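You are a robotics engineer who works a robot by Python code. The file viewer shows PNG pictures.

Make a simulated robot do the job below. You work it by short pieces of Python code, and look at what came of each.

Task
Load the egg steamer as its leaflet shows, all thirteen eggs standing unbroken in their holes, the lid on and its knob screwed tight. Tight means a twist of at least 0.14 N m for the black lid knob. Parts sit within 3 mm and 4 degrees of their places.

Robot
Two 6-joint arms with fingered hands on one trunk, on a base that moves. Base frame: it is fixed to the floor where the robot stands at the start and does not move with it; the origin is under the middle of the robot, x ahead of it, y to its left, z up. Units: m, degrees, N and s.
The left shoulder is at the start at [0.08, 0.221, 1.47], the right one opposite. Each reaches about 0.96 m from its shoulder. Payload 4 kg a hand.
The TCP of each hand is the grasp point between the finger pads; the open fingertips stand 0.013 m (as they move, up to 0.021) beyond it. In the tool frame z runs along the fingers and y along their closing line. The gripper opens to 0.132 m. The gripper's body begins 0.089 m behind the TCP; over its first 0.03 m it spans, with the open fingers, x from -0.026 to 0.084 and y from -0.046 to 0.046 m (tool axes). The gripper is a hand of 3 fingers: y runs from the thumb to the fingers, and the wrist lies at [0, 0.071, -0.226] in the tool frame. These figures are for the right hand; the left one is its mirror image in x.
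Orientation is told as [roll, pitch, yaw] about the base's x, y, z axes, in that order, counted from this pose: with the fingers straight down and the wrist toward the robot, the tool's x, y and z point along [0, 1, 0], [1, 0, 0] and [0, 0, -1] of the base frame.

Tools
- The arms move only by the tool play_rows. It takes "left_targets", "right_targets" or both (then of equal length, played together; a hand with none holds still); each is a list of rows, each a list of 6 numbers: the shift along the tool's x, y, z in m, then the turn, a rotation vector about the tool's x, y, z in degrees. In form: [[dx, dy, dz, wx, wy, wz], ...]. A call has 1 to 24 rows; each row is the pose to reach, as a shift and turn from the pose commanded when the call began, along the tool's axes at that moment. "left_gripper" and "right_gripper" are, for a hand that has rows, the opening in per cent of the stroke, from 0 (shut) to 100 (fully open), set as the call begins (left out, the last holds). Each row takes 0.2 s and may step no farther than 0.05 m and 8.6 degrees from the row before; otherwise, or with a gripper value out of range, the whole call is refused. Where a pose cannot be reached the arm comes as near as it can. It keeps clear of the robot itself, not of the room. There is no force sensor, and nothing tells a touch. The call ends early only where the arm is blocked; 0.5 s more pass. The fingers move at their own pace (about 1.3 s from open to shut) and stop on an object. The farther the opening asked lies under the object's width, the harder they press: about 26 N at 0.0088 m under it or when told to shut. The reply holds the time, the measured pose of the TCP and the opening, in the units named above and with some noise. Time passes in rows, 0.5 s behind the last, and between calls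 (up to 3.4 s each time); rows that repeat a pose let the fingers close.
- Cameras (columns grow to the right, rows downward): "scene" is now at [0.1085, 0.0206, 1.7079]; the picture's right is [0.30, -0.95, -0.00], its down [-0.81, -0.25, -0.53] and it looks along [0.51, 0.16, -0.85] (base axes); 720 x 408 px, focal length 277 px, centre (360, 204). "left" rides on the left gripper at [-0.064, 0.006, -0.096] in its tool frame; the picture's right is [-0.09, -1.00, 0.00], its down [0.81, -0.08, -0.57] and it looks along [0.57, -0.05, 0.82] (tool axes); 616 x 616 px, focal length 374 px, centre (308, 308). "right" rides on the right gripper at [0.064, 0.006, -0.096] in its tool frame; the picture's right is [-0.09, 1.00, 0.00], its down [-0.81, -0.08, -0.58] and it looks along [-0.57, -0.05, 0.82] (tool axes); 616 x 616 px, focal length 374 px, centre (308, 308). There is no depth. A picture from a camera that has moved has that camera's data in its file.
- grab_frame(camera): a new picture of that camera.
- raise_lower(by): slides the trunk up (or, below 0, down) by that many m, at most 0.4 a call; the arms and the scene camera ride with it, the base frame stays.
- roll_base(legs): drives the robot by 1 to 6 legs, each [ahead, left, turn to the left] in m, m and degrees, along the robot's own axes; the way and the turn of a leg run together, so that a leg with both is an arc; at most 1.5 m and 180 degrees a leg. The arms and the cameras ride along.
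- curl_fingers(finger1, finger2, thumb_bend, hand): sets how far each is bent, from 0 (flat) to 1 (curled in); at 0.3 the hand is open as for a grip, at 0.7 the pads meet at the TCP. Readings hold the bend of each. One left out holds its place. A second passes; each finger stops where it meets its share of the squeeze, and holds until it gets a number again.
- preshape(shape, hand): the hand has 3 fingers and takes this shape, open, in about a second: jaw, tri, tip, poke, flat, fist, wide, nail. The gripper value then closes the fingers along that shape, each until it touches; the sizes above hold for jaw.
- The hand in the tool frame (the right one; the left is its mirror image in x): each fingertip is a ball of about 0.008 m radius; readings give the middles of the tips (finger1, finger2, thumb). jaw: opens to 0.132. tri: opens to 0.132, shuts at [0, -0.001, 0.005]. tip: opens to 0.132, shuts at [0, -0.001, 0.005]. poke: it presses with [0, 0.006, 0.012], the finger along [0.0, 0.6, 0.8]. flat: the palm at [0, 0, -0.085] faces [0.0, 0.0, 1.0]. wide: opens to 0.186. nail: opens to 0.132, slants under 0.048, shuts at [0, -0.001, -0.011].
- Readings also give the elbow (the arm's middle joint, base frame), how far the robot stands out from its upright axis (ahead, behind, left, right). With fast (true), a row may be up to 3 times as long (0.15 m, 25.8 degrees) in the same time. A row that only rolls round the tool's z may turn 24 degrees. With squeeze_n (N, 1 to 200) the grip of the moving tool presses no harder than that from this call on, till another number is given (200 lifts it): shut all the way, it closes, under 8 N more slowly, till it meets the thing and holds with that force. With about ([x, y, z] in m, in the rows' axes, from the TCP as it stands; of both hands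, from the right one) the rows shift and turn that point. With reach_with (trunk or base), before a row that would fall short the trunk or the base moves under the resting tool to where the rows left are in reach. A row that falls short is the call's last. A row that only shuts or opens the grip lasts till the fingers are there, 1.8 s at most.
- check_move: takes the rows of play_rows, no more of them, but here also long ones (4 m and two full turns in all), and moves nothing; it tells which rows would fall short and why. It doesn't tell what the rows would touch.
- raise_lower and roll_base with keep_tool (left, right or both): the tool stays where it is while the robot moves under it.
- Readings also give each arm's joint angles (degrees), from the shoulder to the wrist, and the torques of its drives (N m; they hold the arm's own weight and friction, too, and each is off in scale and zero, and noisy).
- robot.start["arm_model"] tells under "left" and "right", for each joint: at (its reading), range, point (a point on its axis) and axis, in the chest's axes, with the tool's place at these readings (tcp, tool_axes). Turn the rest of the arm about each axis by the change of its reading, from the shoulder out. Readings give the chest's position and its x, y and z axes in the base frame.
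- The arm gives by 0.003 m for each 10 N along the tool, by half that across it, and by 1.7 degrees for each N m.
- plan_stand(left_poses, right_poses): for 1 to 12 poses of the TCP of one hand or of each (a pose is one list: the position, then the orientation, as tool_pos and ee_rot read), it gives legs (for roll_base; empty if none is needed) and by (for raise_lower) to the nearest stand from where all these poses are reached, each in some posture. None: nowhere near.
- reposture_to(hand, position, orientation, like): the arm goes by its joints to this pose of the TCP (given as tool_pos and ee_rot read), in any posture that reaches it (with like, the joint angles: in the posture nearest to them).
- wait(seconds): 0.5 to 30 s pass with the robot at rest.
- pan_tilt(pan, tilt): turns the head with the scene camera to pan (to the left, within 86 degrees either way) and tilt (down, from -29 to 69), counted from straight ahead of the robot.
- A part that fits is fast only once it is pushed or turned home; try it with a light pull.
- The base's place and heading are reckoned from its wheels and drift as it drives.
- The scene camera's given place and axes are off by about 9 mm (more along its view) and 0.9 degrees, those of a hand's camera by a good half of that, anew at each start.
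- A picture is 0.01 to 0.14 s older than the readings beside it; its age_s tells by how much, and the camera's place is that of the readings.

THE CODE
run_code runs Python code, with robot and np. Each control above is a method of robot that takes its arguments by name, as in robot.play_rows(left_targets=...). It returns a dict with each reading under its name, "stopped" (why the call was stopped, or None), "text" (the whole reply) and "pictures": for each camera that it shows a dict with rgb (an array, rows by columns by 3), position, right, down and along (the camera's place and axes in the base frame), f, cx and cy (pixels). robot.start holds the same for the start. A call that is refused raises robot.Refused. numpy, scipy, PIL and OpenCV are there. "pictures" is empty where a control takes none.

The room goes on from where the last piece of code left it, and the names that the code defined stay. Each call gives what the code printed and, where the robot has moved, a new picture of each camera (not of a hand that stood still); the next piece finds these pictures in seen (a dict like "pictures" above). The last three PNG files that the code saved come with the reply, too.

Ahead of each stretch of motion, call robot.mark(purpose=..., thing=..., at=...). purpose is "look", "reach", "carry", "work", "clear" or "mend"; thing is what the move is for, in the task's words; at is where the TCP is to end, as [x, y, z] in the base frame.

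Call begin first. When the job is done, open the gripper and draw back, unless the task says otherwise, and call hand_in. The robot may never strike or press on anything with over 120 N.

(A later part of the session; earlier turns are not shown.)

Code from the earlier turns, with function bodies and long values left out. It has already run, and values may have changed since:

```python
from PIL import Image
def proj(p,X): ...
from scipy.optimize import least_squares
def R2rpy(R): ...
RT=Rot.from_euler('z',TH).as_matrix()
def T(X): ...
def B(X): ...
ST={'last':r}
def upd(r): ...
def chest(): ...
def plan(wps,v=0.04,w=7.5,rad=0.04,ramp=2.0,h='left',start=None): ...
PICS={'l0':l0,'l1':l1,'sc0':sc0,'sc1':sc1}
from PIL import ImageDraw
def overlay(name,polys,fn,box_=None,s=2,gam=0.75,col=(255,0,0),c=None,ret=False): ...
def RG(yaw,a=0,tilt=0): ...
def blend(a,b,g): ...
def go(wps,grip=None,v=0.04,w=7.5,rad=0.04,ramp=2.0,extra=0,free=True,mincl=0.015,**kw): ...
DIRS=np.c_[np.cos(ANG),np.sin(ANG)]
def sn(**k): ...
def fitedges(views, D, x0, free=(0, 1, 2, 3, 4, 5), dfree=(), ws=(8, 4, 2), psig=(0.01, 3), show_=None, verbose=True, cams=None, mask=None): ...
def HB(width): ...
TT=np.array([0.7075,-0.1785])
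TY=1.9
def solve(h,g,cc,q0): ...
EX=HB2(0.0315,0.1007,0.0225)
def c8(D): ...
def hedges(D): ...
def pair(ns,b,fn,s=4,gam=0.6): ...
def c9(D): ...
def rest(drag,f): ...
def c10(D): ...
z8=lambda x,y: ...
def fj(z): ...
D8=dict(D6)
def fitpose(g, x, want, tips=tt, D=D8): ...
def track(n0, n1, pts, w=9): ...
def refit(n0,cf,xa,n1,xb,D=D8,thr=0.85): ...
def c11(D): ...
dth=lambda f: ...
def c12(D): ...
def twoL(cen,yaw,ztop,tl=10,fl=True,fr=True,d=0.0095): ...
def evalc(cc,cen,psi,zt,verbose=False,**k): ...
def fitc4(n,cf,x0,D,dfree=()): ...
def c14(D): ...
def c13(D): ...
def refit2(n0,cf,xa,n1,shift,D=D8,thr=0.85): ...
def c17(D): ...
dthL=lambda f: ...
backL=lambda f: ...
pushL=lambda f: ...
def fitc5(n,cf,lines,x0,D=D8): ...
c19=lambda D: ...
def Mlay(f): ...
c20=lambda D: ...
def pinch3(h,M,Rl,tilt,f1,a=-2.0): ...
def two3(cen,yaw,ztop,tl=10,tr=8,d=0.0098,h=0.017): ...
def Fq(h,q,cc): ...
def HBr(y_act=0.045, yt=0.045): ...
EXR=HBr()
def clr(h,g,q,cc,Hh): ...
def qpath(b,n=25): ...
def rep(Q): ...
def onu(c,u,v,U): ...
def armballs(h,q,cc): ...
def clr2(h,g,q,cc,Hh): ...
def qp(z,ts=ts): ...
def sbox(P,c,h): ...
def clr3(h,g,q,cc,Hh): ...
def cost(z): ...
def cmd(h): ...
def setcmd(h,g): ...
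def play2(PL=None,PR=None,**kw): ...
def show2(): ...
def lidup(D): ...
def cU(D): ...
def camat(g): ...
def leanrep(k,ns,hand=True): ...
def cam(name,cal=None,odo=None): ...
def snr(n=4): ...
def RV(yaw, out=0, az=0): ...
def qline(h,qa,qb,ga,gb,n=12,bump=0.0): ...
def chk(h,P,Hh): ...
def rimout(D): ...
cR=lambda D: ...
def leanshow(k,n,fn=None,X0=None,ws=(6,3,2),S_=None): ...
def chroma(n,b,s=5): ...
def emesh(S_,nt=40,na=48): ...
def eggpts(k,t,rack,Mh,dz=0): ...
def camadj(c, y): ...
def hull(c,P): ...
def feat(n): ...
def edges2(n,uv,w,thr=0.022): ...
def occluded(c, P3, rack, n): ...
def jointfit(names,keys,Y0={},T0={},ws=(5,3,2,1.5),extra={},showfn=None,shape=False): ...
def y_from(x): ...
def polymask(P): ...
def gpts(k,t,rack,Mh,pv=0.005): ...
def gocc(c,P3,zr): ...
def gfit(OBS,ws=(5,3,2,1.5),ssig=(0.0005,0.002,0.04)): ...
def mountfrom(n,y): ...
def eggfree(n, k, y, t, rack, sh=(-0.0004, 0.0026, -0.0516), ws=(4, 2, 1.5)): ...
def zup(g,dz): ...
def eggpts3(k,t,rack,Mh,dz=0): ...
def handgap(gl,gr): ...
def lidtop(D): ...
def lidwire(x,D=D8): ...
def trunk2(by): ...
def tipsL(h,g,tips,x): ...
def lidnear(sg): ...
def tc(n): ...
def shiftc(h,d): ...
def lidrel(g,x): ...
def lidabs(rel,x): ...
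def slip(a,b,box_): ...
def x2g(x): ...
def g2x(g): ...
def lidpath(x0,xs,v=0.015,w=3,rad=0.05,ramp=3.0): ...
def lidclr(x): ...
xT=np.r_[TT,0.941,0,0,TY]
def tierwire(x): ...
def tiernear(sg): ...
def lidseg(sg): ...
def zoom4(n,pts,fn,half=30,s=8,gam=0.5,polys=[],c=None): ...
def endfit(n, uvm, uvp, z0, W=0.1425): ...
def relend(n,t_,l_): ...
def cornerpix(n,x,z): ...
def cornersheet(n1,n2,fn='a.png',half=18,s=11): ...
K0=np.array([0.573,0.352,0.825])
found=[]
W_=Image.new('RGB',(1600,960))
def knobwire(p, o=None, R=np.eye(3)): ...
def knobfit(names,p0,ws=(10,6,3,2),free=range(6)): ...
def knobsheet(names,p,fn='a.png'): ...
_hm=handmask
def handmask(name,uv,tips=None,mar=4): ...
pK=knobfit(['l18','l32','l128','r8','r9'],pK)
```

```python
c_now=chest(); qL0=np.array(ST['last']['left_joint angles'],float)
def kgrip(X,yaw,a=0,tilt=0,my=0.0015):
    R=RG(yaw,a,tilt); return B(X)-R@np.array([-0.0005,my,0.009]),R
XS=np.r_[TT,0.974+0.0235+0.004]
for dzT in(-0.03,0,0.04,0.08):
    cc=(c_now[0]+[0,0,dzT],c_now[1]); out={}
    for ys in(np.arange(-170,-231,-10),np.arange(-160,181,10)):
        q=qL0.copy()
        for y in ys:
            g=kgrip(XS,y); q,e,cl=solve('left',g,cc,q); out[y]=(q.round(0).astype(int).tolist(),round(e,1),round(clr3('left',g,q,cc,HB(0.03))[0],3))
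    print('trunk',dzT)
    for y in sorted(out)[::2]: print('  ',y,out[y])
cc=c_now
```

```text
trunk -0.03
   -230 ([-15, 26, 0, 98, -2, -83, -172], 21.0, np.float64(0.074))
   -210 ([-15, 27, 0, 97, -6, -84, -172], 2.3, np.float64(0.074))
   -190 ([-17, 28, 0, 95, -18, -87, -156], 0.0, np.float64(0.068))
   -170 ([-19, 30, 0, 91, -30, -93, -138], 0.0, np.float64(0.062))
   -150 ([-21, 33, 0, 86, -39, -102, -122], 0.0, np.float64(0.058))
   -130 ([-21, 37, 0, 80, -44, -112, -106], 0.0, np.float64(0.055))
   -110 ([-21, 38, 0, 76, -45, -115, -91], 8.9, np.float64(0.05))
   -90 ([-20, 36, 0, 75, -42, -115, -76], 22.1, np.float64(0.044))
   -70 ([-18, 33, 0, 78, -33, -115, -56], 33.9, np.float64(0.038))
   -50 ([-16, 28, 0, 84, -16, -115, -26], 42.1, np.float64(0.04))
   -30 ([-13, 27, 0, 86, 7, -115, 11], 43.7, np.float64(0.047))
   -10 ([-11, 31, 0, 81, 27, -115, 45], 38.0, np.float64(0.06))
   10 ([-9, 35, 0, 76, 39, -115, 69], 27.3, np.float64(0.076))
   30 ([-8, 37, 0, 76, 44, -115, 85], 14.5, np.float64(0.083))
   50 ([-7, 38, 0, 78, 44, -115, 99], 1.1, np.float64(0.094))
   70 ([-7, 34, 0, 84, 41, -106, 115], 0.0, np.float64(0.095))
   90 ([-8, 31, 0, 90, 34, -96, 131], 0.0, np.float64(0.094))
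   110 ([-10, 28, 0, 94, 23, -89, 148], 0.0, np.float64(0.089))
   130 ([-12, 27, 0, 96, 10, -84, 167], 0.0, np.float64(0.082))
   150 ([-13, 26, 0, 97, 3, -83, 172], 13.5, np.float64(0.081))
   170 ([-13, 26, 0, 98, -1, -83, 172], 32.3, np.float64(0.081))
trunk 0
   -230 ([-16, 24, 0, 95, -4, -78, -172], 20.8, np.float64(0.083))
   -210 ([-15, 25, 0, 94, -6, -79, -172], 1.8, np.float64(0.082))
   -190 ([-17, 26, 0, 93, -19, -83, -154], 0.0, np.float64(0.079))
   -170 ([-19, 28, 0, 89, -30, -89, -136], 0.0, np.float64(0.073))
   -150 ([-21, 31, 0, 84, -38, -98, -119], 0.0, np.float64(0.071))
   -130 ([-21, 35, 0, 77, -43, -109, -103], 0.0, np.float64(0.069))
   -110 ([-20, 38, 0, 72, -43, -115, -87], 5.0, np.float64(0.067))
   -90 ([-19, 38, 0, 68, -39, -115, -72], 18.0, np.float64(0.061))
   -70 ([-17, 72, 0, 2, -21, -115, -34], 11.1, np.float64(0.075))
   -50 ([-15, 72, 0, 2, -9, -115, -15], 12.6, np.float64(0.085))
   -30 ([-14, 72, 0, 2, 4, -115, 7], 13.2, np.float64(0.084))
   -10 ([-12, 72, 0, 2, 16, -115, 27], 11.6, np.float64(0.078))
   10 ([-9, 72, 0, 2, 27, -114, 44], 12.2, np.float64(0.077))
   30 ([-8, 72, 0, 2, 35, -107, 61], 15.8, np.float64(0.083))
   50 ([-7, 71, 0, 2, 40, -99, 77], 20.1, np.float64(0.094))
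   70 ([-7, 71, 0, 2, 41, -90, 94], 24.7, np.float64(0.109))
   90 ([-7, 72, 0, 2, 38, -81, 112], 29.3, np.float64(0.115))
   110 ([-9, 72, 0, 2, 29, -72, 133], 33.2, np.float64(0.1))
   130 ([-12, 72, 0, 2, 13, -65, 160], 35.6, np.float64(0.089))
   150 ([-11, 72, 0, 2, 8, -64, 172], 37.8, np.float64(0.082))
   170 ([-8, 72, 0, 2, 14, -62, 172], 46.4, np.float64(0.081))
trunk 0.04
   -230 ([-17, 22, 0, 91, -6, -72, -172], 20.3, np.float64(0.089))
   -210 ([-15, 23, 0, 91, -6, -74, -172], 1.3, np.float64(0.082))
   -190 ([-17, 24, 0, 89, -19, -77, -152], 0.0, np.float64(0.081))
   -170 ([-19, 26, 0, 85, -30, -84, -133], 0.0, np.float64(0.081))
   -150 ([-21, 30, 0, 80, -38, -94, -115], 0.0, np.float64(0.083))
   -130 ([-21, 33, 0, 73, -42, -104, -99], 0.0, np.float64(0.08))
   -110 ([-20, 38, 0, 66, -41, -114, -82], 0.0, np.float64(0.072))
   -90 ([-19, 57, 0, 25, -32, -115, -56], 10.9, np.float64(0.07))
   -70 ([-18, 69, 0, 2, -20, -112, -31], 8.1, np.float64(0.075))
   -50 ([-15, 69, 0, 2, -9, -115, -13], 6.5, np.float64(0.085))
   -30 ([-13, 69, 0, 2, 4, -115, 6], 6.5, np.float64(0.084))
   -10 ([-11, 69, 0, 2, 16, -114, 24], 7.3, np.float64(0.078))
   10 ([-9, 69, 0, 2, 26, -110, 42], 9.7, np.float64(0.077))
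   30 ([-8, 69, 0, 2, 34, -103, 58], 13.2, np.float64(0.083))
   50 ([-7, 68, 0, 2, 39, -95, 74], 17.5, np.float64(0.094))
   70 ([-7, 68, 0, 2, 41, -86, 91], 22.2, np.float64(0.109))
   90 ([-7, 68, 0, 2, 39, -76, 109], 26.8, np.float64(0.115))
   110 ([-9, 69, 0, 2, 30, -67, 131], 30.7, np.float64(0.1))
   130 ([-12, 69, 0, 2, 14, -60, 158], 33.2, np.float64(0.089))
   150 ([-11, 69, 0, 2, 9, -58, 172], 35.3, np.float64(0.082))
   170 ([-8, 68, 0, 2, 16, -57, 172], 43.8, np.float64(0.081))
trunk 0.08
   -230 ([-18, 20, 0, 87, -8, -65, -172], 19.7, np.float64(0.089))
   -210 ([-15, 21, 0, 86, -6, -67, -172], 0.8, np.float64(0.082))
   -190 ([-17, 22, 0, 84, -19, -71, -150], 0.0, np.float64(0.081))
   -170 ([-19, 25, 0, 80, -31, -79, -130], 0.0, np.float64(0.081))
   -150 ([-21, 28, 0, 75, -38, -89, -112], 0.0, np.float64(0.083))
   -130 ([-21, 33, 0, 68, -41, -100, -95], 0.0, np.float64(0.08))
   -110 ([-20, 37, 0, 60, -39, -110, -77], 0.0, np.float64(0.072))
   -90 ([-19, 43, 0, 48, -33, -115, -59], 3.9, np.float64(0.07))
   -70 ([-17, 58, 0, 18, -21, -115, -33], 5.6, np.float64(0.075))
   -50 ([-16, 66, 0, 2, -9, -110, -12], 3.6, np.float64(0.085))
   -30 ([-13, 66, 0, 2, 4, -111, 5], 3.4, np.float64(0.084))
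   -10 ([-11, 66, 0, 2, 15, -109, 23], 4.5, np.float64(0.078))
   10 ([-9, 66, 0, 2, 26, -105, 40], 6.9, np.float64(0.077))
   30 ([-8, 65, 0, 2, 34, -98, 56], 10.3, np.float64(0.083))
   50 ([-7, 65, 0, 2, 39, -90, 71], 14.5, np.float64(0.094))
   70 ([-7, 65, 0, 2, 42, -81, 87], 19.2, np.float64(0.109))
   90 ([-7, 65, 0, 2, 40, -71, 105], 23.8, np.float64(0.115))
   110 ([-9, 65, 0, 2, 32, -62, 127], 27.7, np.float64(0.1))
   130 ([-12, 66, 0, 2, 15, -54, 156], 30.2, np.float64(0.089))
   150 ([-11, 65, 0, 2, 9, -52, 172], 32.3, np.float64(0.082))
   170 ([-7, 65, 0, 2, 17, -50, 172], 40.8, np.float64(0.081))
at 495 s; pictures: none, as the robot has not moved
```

```python
am=robot.start['arm_model']['left']; print({k:(v if k!='joints' else [(j.get('at'),j.get('range')) for j in v]) for k,v in am.items()} if isinstance(am,dict) else am)
print(robot.start['chest position'])
def yawrange(cc,a=0,X=XS,step=5):
    q,e,_=solve('left',kgrip(X,-170,a),cc,qL0); ok=[]; qs=q.copy()
    for sgn in(-1,1):
        q=qs.copy(); y=-170
        while abs(y+170)<340:
            qn,e,cl=solve('left',kgrip(X,y+sgn*step,a),cc,q)
            if e>0.3 or qn[5]<-112.5 or abs(qn[6])>169 or qn[3]<15 or cl<0.02: break
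            q=qn; y+=sgn*step
        ok.append(y)
    return ok
for sh in((0,0),(0,-0.08),(0.0,-0.16),(0.03,-0.16)):
    for dzT in(0.04,0.08,0.12,0.16):
        cc=(c_now[0]+B([sh[0],sh[1],dzT]),c_now[1]); print(sh,dzT,[yawrange(cc,a) for a in(0,-6,6)])
cc=c_now
```

```text
{'at': [0.03, 36.76, 0.0, 56.5, -0.01, -104.47, -0.1], 'range': [[-107.0, 107.0], [-66.0, 124.0], [0.0, 0.0], [2.0, 147.0], [-164.0, 164.0], [-115.0, 115.0], [-172.0, 172.0]], 'point': [[0.0745, 0.2229, 0.1037], [0.0748, 0.2228, 0.0001], [0.1425, 0.2227, -0.0898], [0.3306, 0.2226, -0.2767], [0.4422, 0.2226, -0.308], [0.6743, 0.2228, -0.294], [0.6609, 0.2227, -0.3627]], 'axis': [[-0.0035, 0.0013, 1.0], [0.0006, -1.0, 0.0013], [0.0, 0.0, 0.0], [0.0006, -1.0, 0.0013], [-0.9982, -0.0007, -0.0603], [0.0006, -1.0, 0.0012], [0.191, 0.0013, 0.9816]], 'slides': [False, False, False, False, False, False, False], 'tcp': [0.7218, 0.2223, -0.5256], 'tool_axes': [[0.0012, 1.0, -0.0016], [0.8747, -0.0002, 0.4846], [0.4846, -0.002, -0.8747]]}
[0.0048, -0.0022, 1.4696]
(0, 0) 0.04 [[-205, -115], [-205, -115], [-205, -115]]
(0, 0) 0.08 [[-205, -105], [-205, -105], [-205, -110]]
(0, 0) 0.12 [[-205, -90], [-205, -90], [-205, -85]]
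(0, 0) 0.16 [[-205, -85], [-205, 135], [-205, -105]]
(0, -0.08) 0.04 [[-195, -115], [-195, -115], [-195, -115]]
(0, -0.08) 0.08 [[-195, -110], [-195, -105], [-200, -110]]
(0, -0.08) 0.12 [[-200, -100], [-195, -95], [-200, -100]]
(0, -0.08) 0.16 [[-200, -85], [-195, -80], [-200, -85]]
(0.0, -0.16) 0.04 [[-190, -115], [-185, -115], [-190, -115]]
(0.0, -0.16) 0.08 [[-190, -105], [-190, -105], [-190, -105]]
(0.0, -0.16) 0.12 [[-190, -95], [-190, -95], [-190, -100]]
(0.0, -0.16) 0.16 [[-190, -85], [-190, -80], [-190, -90]]
(0.03, -0.16) 0.04 [[-190, -120], [-190, -120], [-190, -115]]
(0.03, -0.16) 0.08 [[-190, -110], [-190, -110], [-190, -110]]
(0.03, -0.16) 0.12 [[-190, -100], [-190, -100], [-190, -105]]
(0.03, -0.16) 0.16 [[-190, -90], [-190, -90], [-195, -95]]
at 495 s; pictures: none, as the robot has not moved
```

```python
def sweep(cc,a,ys=np.arange(-200,131,10),X=XS):
    q=qL0.copy(); Q=[];E=0;C=9
    for y in ys: q,e,cl=solve('left',kgrip(X,y,a),cc,q); Q.append(q); E=max(E,e); C=min(C,cl)
    Q=np.array(Q); return 'err %.1f q4min %.0f q6min %.0f q7 %.0f..%.0f leaf %.3f'%(E,Q[:,3].min(),Q[:,5].min(),Q[:,6].min(),Q[:,6].max(),C)
for sh in((0,0),(0,-0.05),(0,-0.1)):
    for dzT in(0.12,0.16,0.20,0.24):
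        cc=(c_now[0]+B([sh[0],sh[1],dzT]),c_now[1]); print(sh,dzT,[sweep(cc,a) for a in(0,-5)])
cc=c_now
def pose6(g): return np.r_[g[0],R2rpy(g[1])].tolist()
print(robot.plan_stand(left_poses=[pose6(kgrip(XS,y)) for y in(-200,-160,-120,-80,-40,0,40,80,120)])['text'][:500])
print(robot.start['text'][:1500])
```

```text
(0, 0) 0.12 ['err 0.8 q4min 20 q6min -115 q7 -160..162 leaf 0.096', 'err 3.9 q4min 26 q6min -115 q7 -161..164 leaf 0.087']
(0, 0) 0.16 ['err 22.7 q4min 2 q6min -105 q7 -158..152 leaf 0.091', 'err 0.0 q4min 27 q6min -110 q7 -160..162 leaf 0.087']
(0, 0) 0.2 ['err 18.1 q4min 2 q6min -99 q7 -156..148 leaf 0.083', 'err 14.4 q4min 2 q6min -97 q7 -158..153 leaf 0.083']
(0, 0) 0.24 ['err 12.6 q4min 2 q6min -93 q7 -153..142 leaf 0.076', 'err 9.2 q4min 2 q6min -90 q7 -155..149 leaf 0.075']
(0, -0.05) 0.12 ['err 6.8 q4min 14 q6min -115 q7 -165..158 leaf 0.096', 'err 9.8 q4min 18 q6min -115 q7 -166..159 leaf 0.087']
(0, -0.05) 0.16 ['err 0.7 q4min 27 q6min -115 q7 -164..156 leaf 0.096', 'err 3.4 q4min 36 q6min -115 q7 -165..158 leaf 0.087']
(0, -0.05) 0.2 ['err 22.8 q4min 2 q6min -102 q7 -163..140 leaf 0.092', 'err 0.0 q4min 30 q6min -108 q7 -164..156 leaf 0.087']
(0, -0.05) 0.24 ['err 17.4 q4min 2 q6min -96 q7 -160..134 leaf 0.084', 'err 14.0 q4min 2 q6min -93 q7 -163..142 leaf 0.083']
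(0, -0.1) 0.12 ['err 35.3 q4min 2 q6min -115 q7 -171..140 leaf 0.098', 'err 19.9 q4min 69 q6min -115 q7 -172..154 leaf 0.075']
(0, -0.1) 0.16 ['err 5.9 q4min 22 q6min -115 q7 -170..150 leaf 0.096', 'err 9.0 q4min 31 q6min -115 q7 -171..152 leaf 0.086']
(0, -0.1) 0.2 ['err 0.0 q4min 31 q6min -113 q7 -170..148 leaf 0.096', 'err 0.0 q4min 45 q6min -115 q7 -171..150 leaf 0.087']
(0, -0.1) 0.24 ['err 21.3 q4min 2 q6min -98 q7 -168..127 leaf 0.091', 'err 0.0 q4min 28 q6min -103 q7 -170..148 leaf 0.087']
legs: None
by: None
clock: 0.0
left_tool_pos: [0.7284, 0.2194, 0.9388]
left_ee_rot: [0.2, -28.5, -0.1]
left_width: 0.1323
left_shape: jaw
left_bend: [0.3, 0.3, 0.3]
left_fingertips: [[-0.012, 0.074, 0.005], [0.012, 0.0738, 0.0049], [-0.0002, -0.0744, 0.0044]]
left_joint angles: [0.0, 36.8, 0.0, 56.5, 0.0, -104.5, -0.1]
left_joint torques: [-0.69, 19.28, -0.49, 6.4, 0.08, -0.07, -0.02]
left_elbow: [0.337, 0.2184, 1.192]
right_tool_pos: [0.5295, -0.6827, 1.0494]
right_ee_rot: [0.0, 0.1, -0.1]
right_width: 0.1318
right_shape: jaw
right_bend: [0.3, 0.3, 0.3]
right_fingertips: [[0.0121, 0.0741, 0.005], [-0.0127, 0.0744, 0.0048], [0.0003, -0.0751, 0.0037]]
right_joint angles: [41.8, 63.5, 0.0, 23.2, -28.3, -115.7, -47.5]
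right_joint torques: [-1.51, 34.6, 0.51, 6.67, -0.52, -0.43, 0.09]
right_elbow: [0.3445, -0.456, 1.3391]
trunk travel left (down, up): [-0.722, 0.118]
robot x, y, heading: [0.0006, -0.0006, 0.3]
stands out: [0.807, 0.29, 0.291, 0.74]
chest position: [0.0048, -0.0022, 1.4696]
chest axes: [[1.0, 0.0, -0.0035], [0.0, 1.0, 0.0013], [0.0035, -0.0013, 1.0]]
head pan, tilt: [17.6, 57.7]
at 495 s; pictures: scene
```

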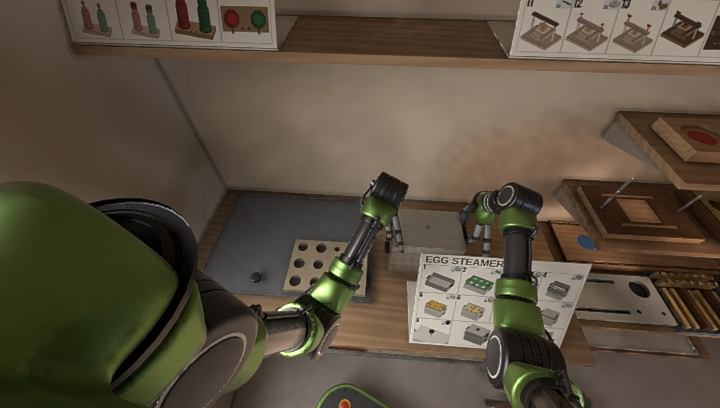

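```python
aw=(cmd('right')[0]+B([0.001,-0.03,0.012]),cmd('right')[1])
robot.mark(purpose='clear',thing='lid',at=aw[0].tolist())
r=upd(robot.curl_fingers(finger2=0.53,thumb_bend=0.555,hand='right'))
r=upd(robot.curl_fingers(finger1=0.54,thumb_bend=0.53,hand='left')); show2()
n1=sn(free=False); n2=snr(); print(n1,n2); cornersheet(n1,n2)
```

```text
l [ 0.707  -0.0694  0.9684] m-c [-3.5  0.2 -0.1] [-0.  -0.1 -0.1] q [  -4   14    0  102  -16  -84 -140] tq [-0.28, 14.24, -0.55, 6.33, -0.25, 0.97, 0.12] w 0.0529 [0.58, 0.05, 0.52] [[-0.0121, 0.0278, 0.0065], [0.012, 0.0987, -0.0092], [0.0002, -0.039, 0.0042]]
r [ 0.7115 -0.3018  0.9655] m-c [-0.6 -0.4 -0.5] [-0.2  0.  -0.5] q [-12  34   0  70  21 -71 160] tq [-2.23, 28.46, 0.47, 7.21, 0.56, 0.45, 0.16] w 0.1321 [0.04, 0.53, 0.47] [[0.0118, 0.0998, -0.0102], [-0.0117, 0.0339, 0.0066], [0.0, -0.0456, 0.004]]
t 497.5 chest [0.0886, -0.0074, 1.4324]
l216 r19
at 497 s; pictures: scene, right, left, a.png
```

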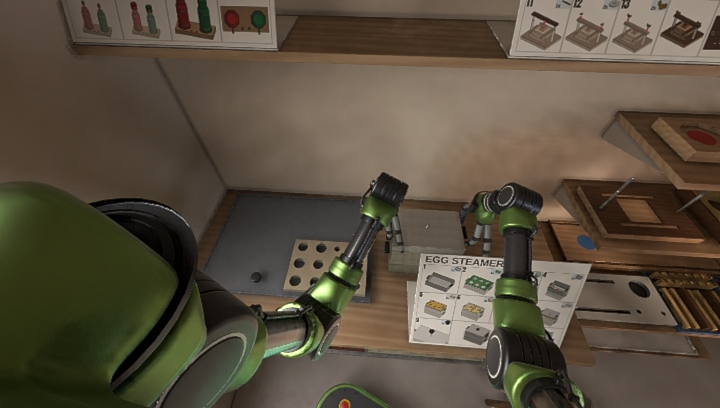

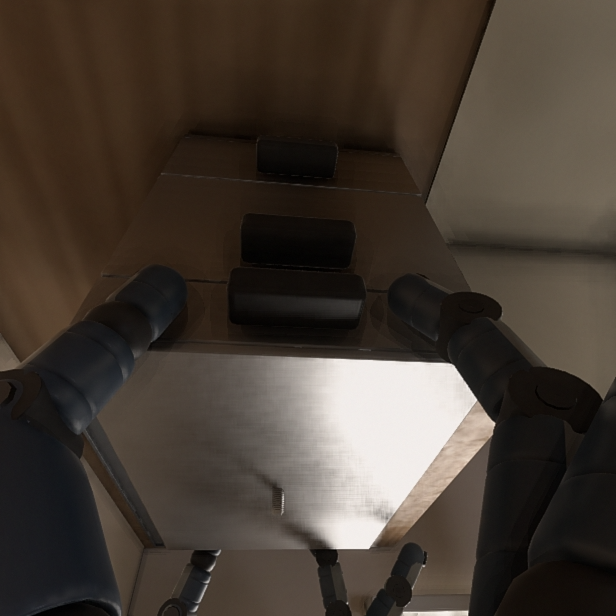

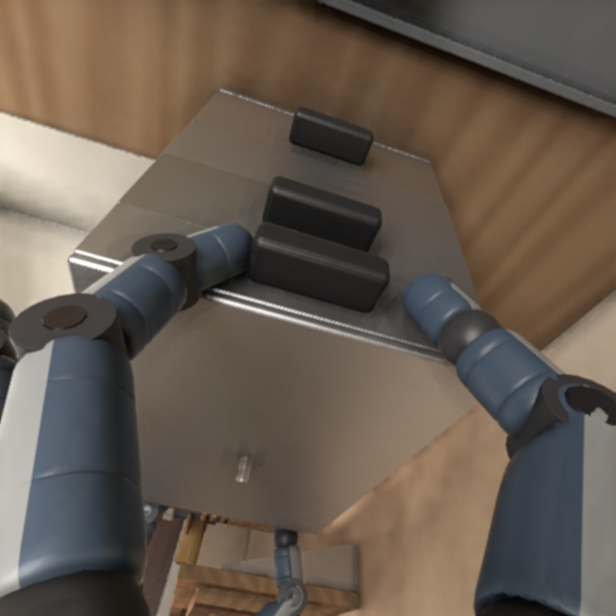

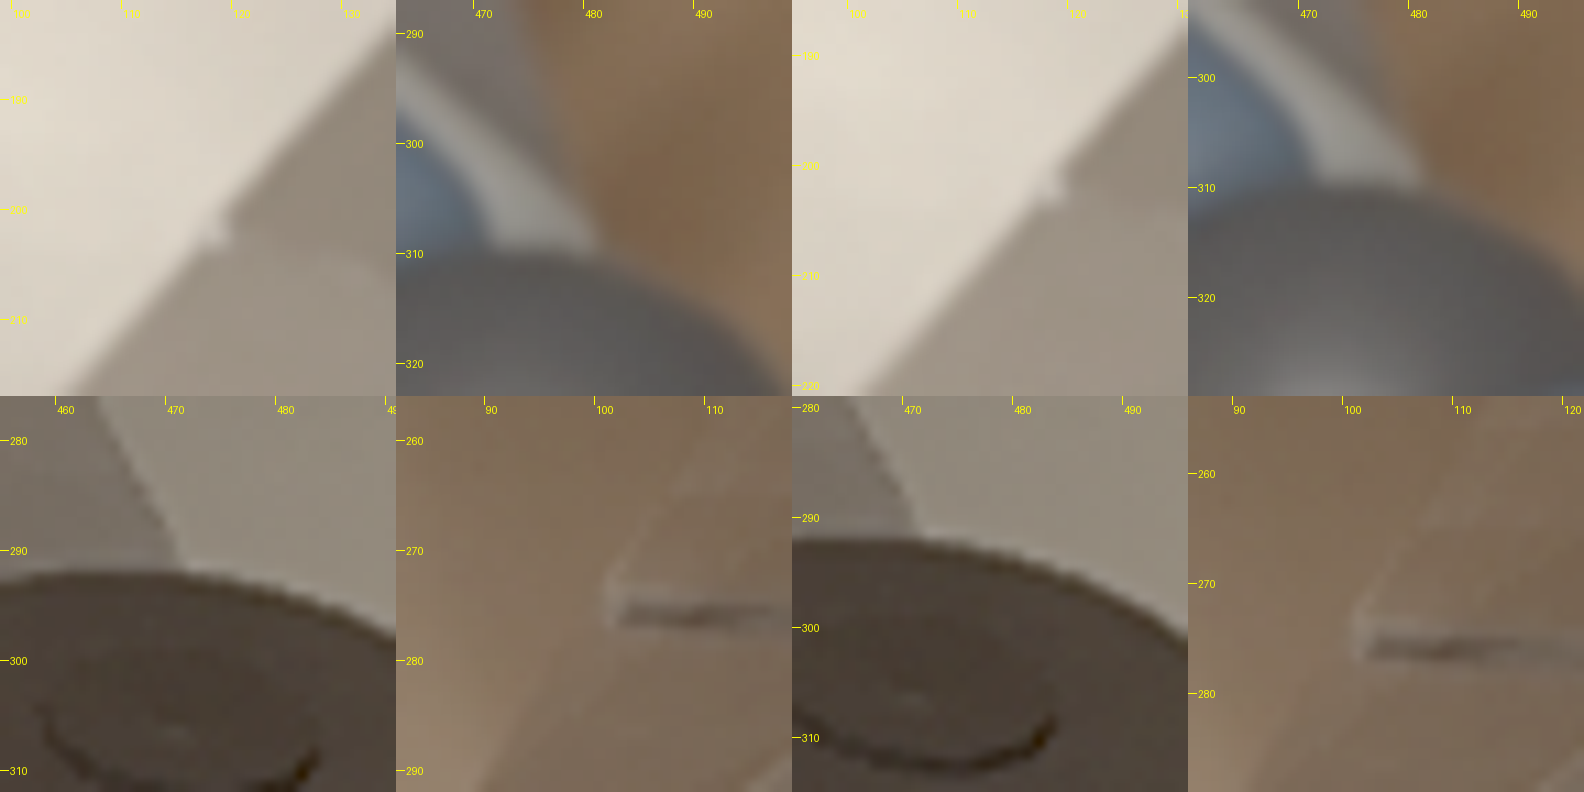

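```python
PL=plan([shiftc('left',[-0.005,0.003,0]),shiftc('left',[-0.007,0.022,0.006]),shiftc('left',[-0.012,0.045,0.035])],0.008,7.5,0.004,2.0,start=cmd('left'))
PR=plan([shiftc('right',[0,-0.012,0.002]),aw],0.005,7.5,0.005,2.0,start=cmd('right'))
cc=chest(); chk('left',PL,EX); chk('right',PR,EXR)
r=play2(PL,PR)
n1=sn(); n2=snr(); print(n1,n2)
A_=zoom4(n1,cornerpix(n1,xT,0),None,half=30,s=10,gam=0.7); B_=zoom4(n2,cornerpix(n2,xT,0),None,half=30,s=10,gam=0.5)
W_=Image.new('RGB',(A_.width,2*A_.height)); W_.paste(A_,(0,0)); W_.paste(B_,(0,A_.height)); W_.save('a.png')
```

```text
left rows 10 err 0.0 clear (leaflet, steamer, top shelf, side shelves) [ 0.053 -0.005  0.146  0.555] at [0 0 9 0] qmin [  -5.   14.    0.  101.  -16.  -90. -146.] qmax [   0.   15.    0.  110.  -13.  -84. -140.]
right rows 9 err 0.0 clear (leaflet, steamer, top shelf, side shelves) [ 0.04  -0.006  0.17   0.227] at [0 0 8 8] qmin [-12.  35.   0.  68.  22. -72. 157.] qmax [ -9.  37.   0.  69.  23. -71. 159.]
l [ 0.6958 -0.0236  1.0031] m-c [-2.7  1.  -0.4] [ 0.  -0.3 -0.1] q [   0   12    0  112  -13  -90 -146] tq [-0.94, 12.1, -0.37, 6.11, -0.08, 0.3, -0.06] w 0.0581 [0.54, 0.05, 0.53] [[-0.0124, 0.0344, 0.0053], [0.012, 0.0987, -0.0092], [-0.0003, -0.038, 0.0048]]
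r [ 0.7139 -0.3311  0.9771] m-c [ 0.7  0.3 -0.9] [ 0.   0.  -0.2] q [-10  36   0  70  23 -73 158] tq [-1.17, 27.71, 0.65, 7.29, 0.06, 0.46, 0.1] w 0.1349 [0.04, 0.53, 0.46] [[0.0118, 0.0998, -0.0102], [-0.0116, 0.0361, 0.0069], [0.0, -0.0491, 0.0037]]
t 499.9 chest [0.0894, -0.007, 1.4324]
l217 r20
at 500 s; pictures: scene, right, left, a.png
```

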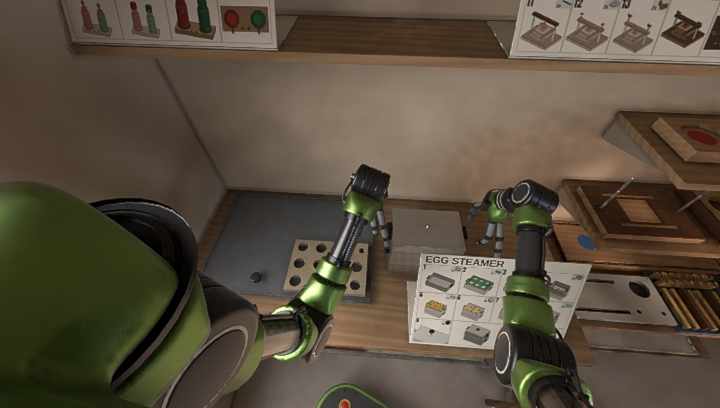

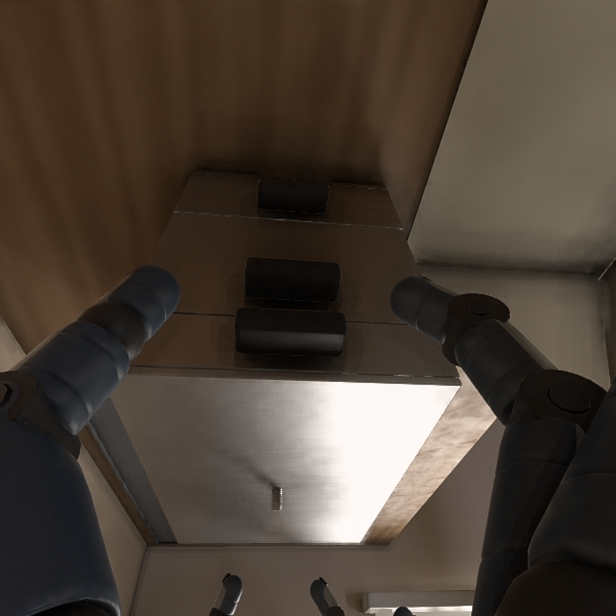

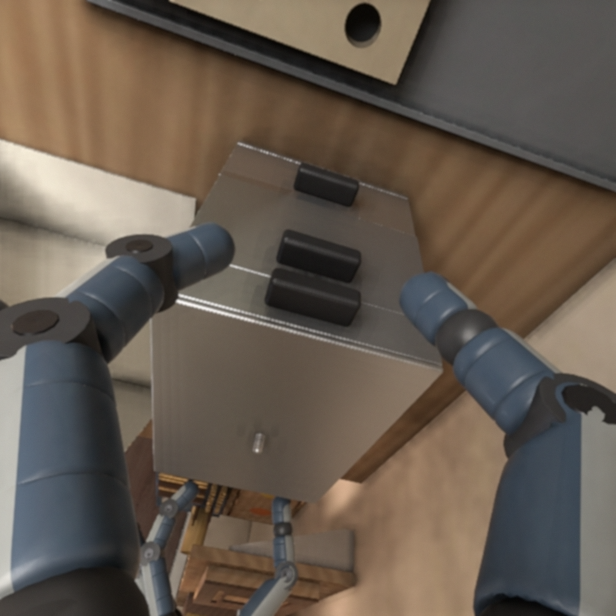

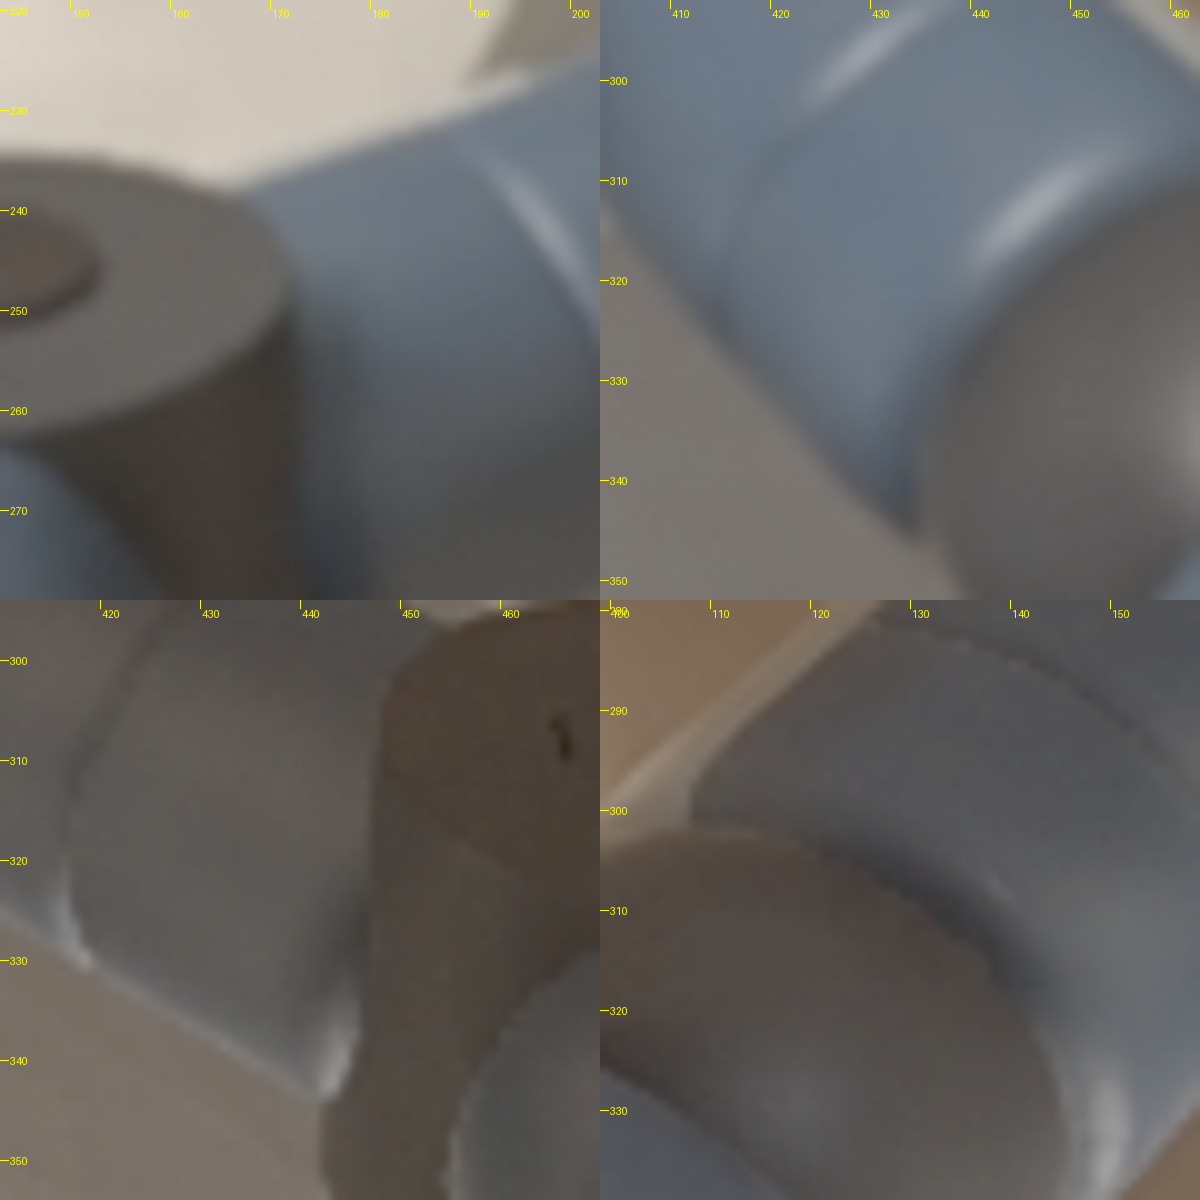

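```python
xS=np.r_[TT,0.9737,0,0,TY]
overlay(n1,[],'a.png',box_=(140,130,460,390),s=4.5,gam=0.7); overlay(n2,[],'b.png',box_=(110,150,480,420),s=4,gam=0.45)
xl,_=fitedges([(n1,lidup)],D8,xS,free=(0,1,5),ws=(8,4,2))
xr,_=fitedges([(n2,lidtop)],D8,xS,free=(0,1,5),ws=(8,4,2))
W_=Image.new('RGB',(1400,800)); W_.paste(overlay(n1,lidwire(xS)+tierwire(xT),None,box_=(120,120,470,520),s=2,gam=0.7,ret=True),(0,0)); W_.paste(overlay(n2,lidwire(xS)+tierwire(xT),None,box_=(120,160,470,560),s=2,gam=0.5,ret=True),(700,0)); W_.save('c.png')
```

```text
pose [ 0.708  -0.1811  0.9737] [0.  0.  1.6] {} sd [0.0001 0.0005 0.0995]
    [(17, -0.2), (23, -0.1), (24, 0.0)]
pose [ 0.7067 -0.175   0.9737] [0.   0.   2.09] {} sd [0.0002 0.0001 0.1419]
    [(24, -0.2), (15, -2.2), (22, -0.1), (23, -1.2)]
at 500 s; pictures: a.png, b.png, c.png
```

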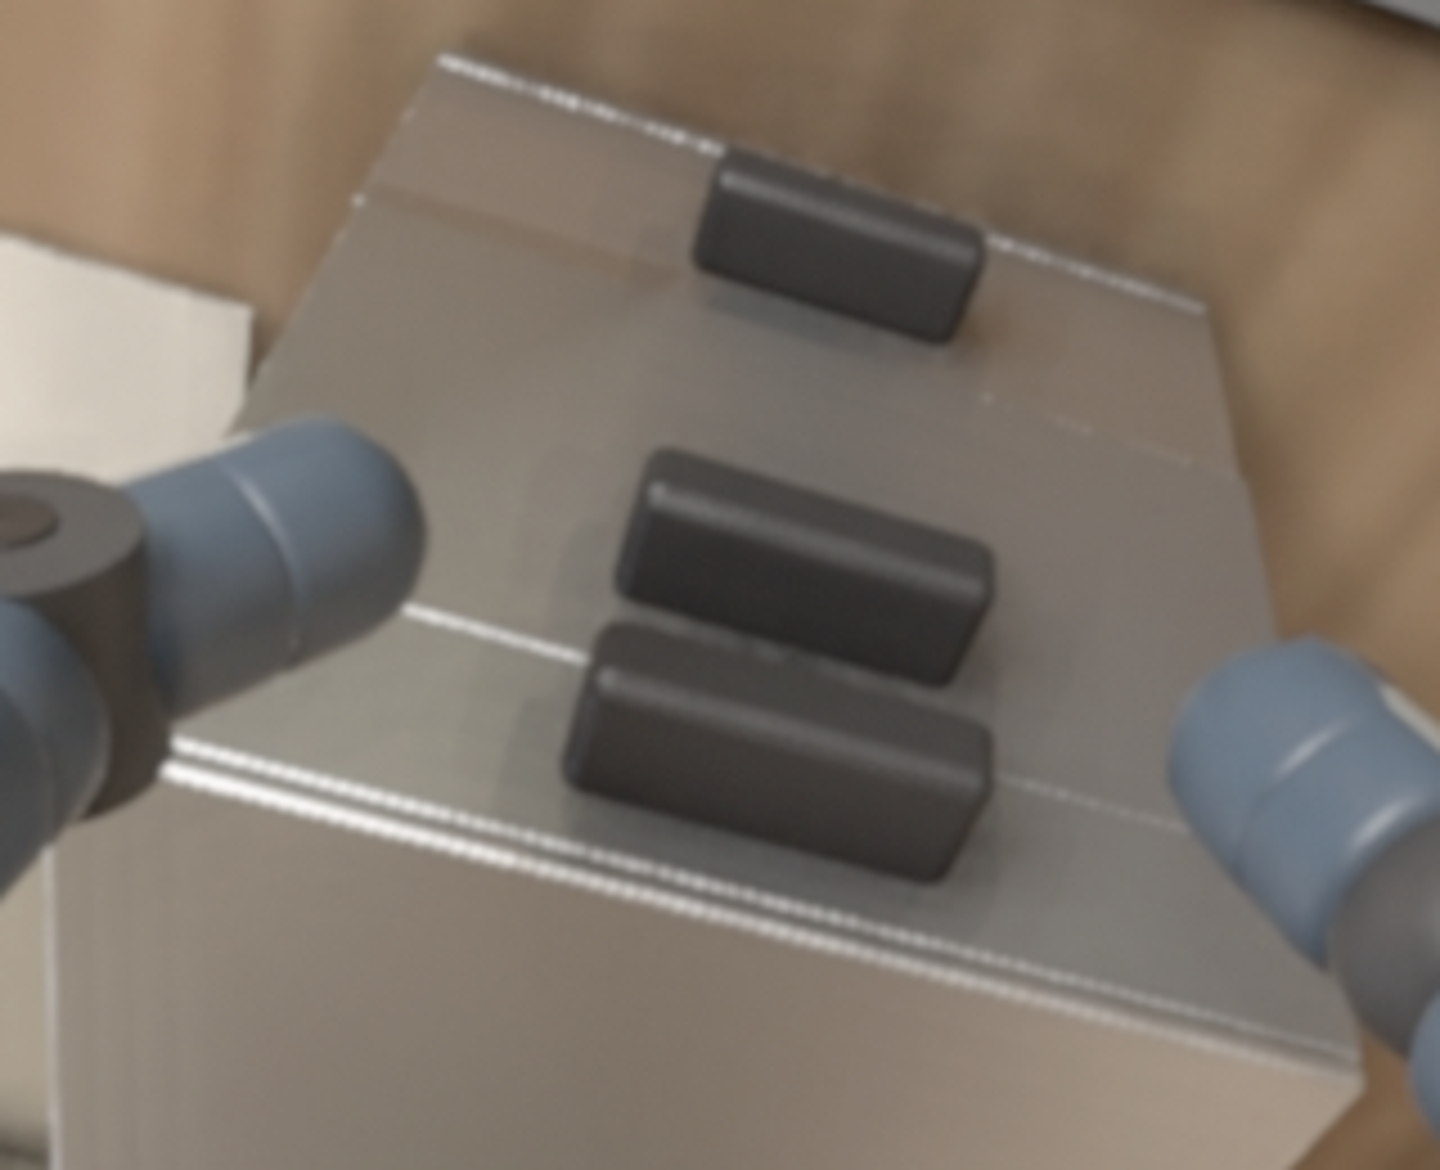

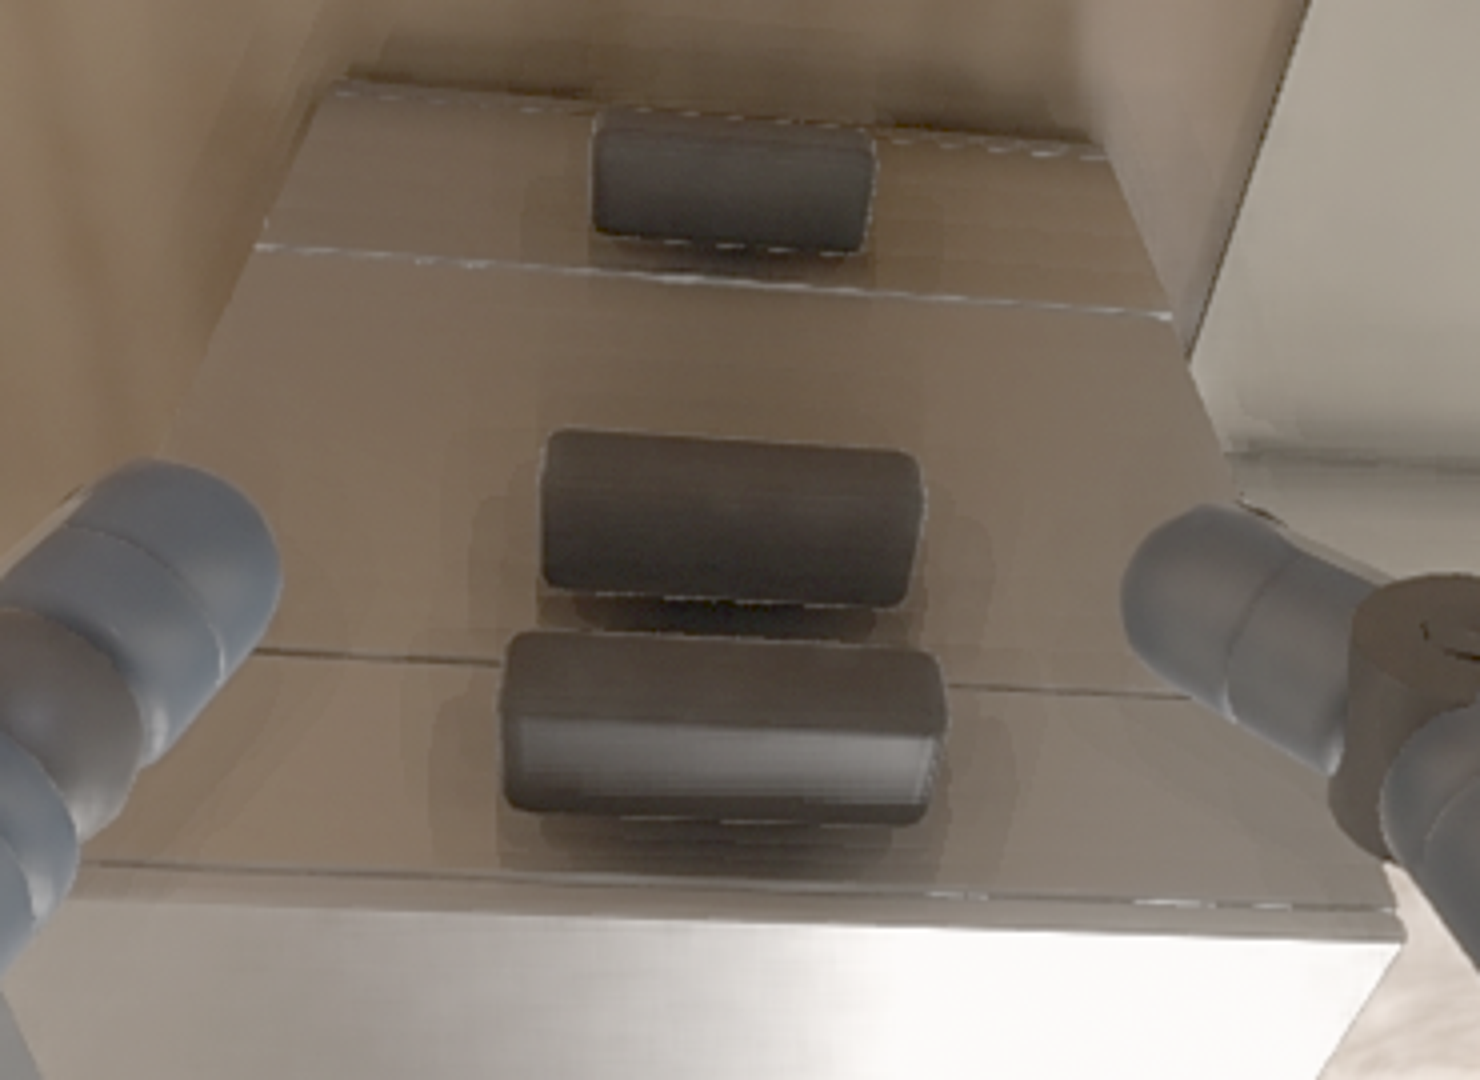

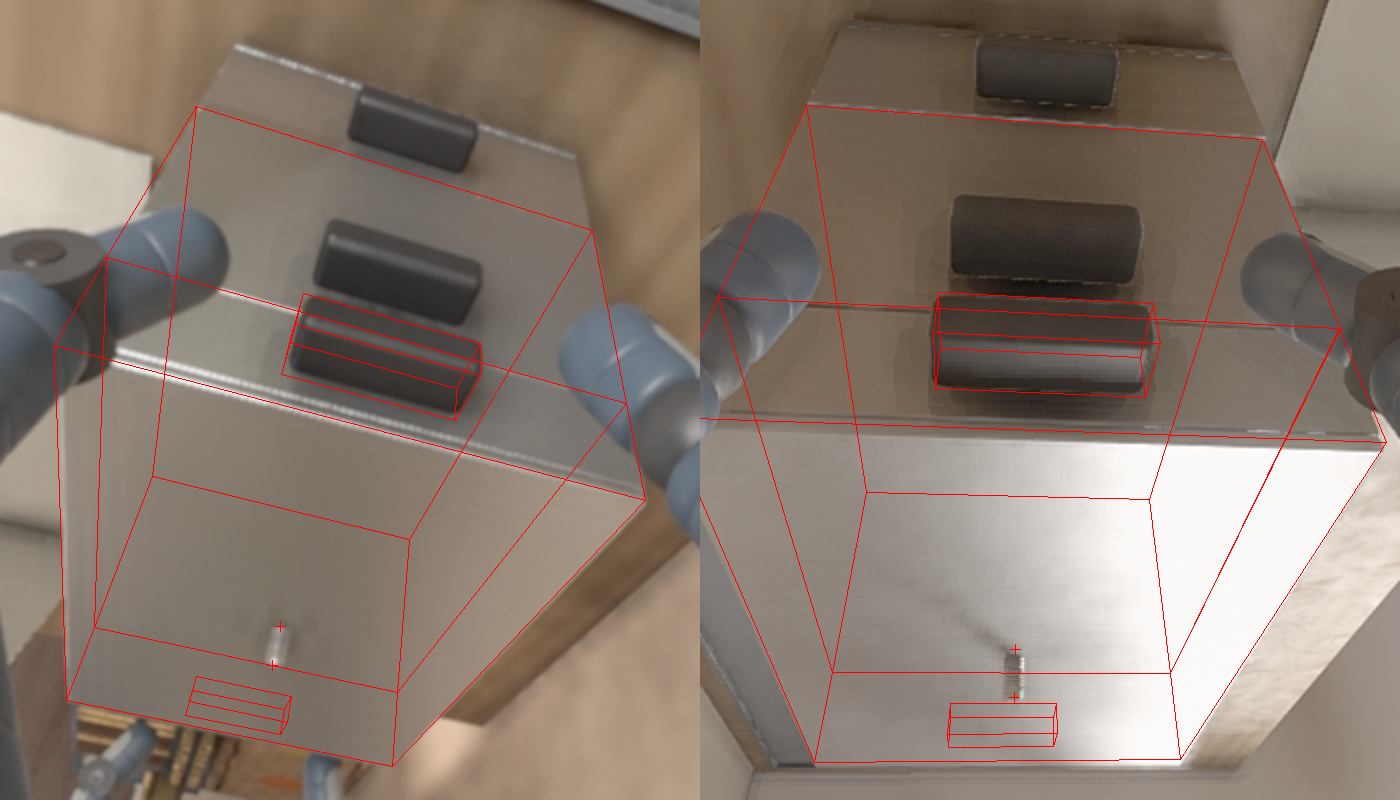

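```python
XK=np.r_[pK[:2],0.805+0.0238]; gK=kgrip(XK,-125)
preK=zup(gK,0.045); midK=(B([0.60,0.27,0.97]),blend(cmd('left'),gK,0.8)[1])
P=plan([midK,preK],0.045,7.5,0.05,2.0,start=cmd('left')); cc=chest(); chk('left',P+[gK],HB(0.06)); 
print(T(np.array(ST['last']['left_elbow'])), armballs('left',solve('left',gK,cc,np.array([50,0,0,120,0,-70,-140.]))[0],cc)[0])
robot.mark(purpose='reach',thing='black lid knob',at=gK[0].tolist())
r=go([midK,preK],grip=44,v=0.045,rad=0.05,squeeze_n=12)
n1=sn(); print(n1)
pK2=knobfit([n1],pK,ws=(10,6,3,2),free=(0,1)); pK3=knobfit([n1,'l128','r8','r9'],pK2,ws=(4,3,2))
uv=proj(cam(n1),np.r_[pK2[:2],0.825]).ravel().astype(int); overlay(n1,knobwire(pK2),'a.png',box_=(uv[0]-75,uv[1]-75,uv[0]+75,uv[1]+75),s=7,gam=0.55)
```

```text
left rows 13 err 0.0 clear (leaflet, steamer, top shelf, side shelves) [0.124 0.04  0.148 0.616] at [0 0 0 0] qmin [   1.  -11.    0.  109.  -19.  -92. -152.] qmax [  50.   13.    0.  126.  -13.  -63. -146.]
[0.3519 0.1146 1.0756] [0.2104 0.1445 1.0518 0.065 ]
rows 12 err 0.0 leaflet clear 0.148 jump 6 qend [  50.  -10.    0.  116.  -18.  -70. -152.] min [   1.  -10.    0.  111.  -19.  -92. -152.] max [  50.   13.    0.  126.  -13.  -70. -146.]
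t 502.7 TCP(table) [0.5539 0.3627 0.8836] rpy(table) [   0.    -0.2 -124.8] w 0.0584 q [50.8, -10.6, 0.0, 116.1, -17.6, -69.5, -152.9] chest z 1.4311
  meas-cmd mm [-1.2 -0.1  0.8] deg [-0.16  0.11  0.2 ] tips [[-0.0124, 0.0377, 0.005], [0.0126, 0.0372, 0.0058], [-0.0002, -0.0384, 0.0045]] tq [-1.08, 4.74, -0.51, 6.6, -0.22, 0.48, 0.0]
l218
[0.5544 0.3598 0.0163 0.0184 0.0286 0.0086] [('l218', 0, 96, -0.0), ('l218', 2, 0, 0)]
[0.5543 0.36   0.0163 0.0184 0.029  0.0087] [('l218', 0, 96, 0.1), ('l218', 2, 0, 0), ('l128', 0, 52, -1.2), ('l128', 2, 22, -0.3), ('r8', 0, 80, 0.2), ('r8', 2, 48, 0.2), ('r9', 0, 81, -0.1)]
at 503 s; pictures: scene, left, a.png
```

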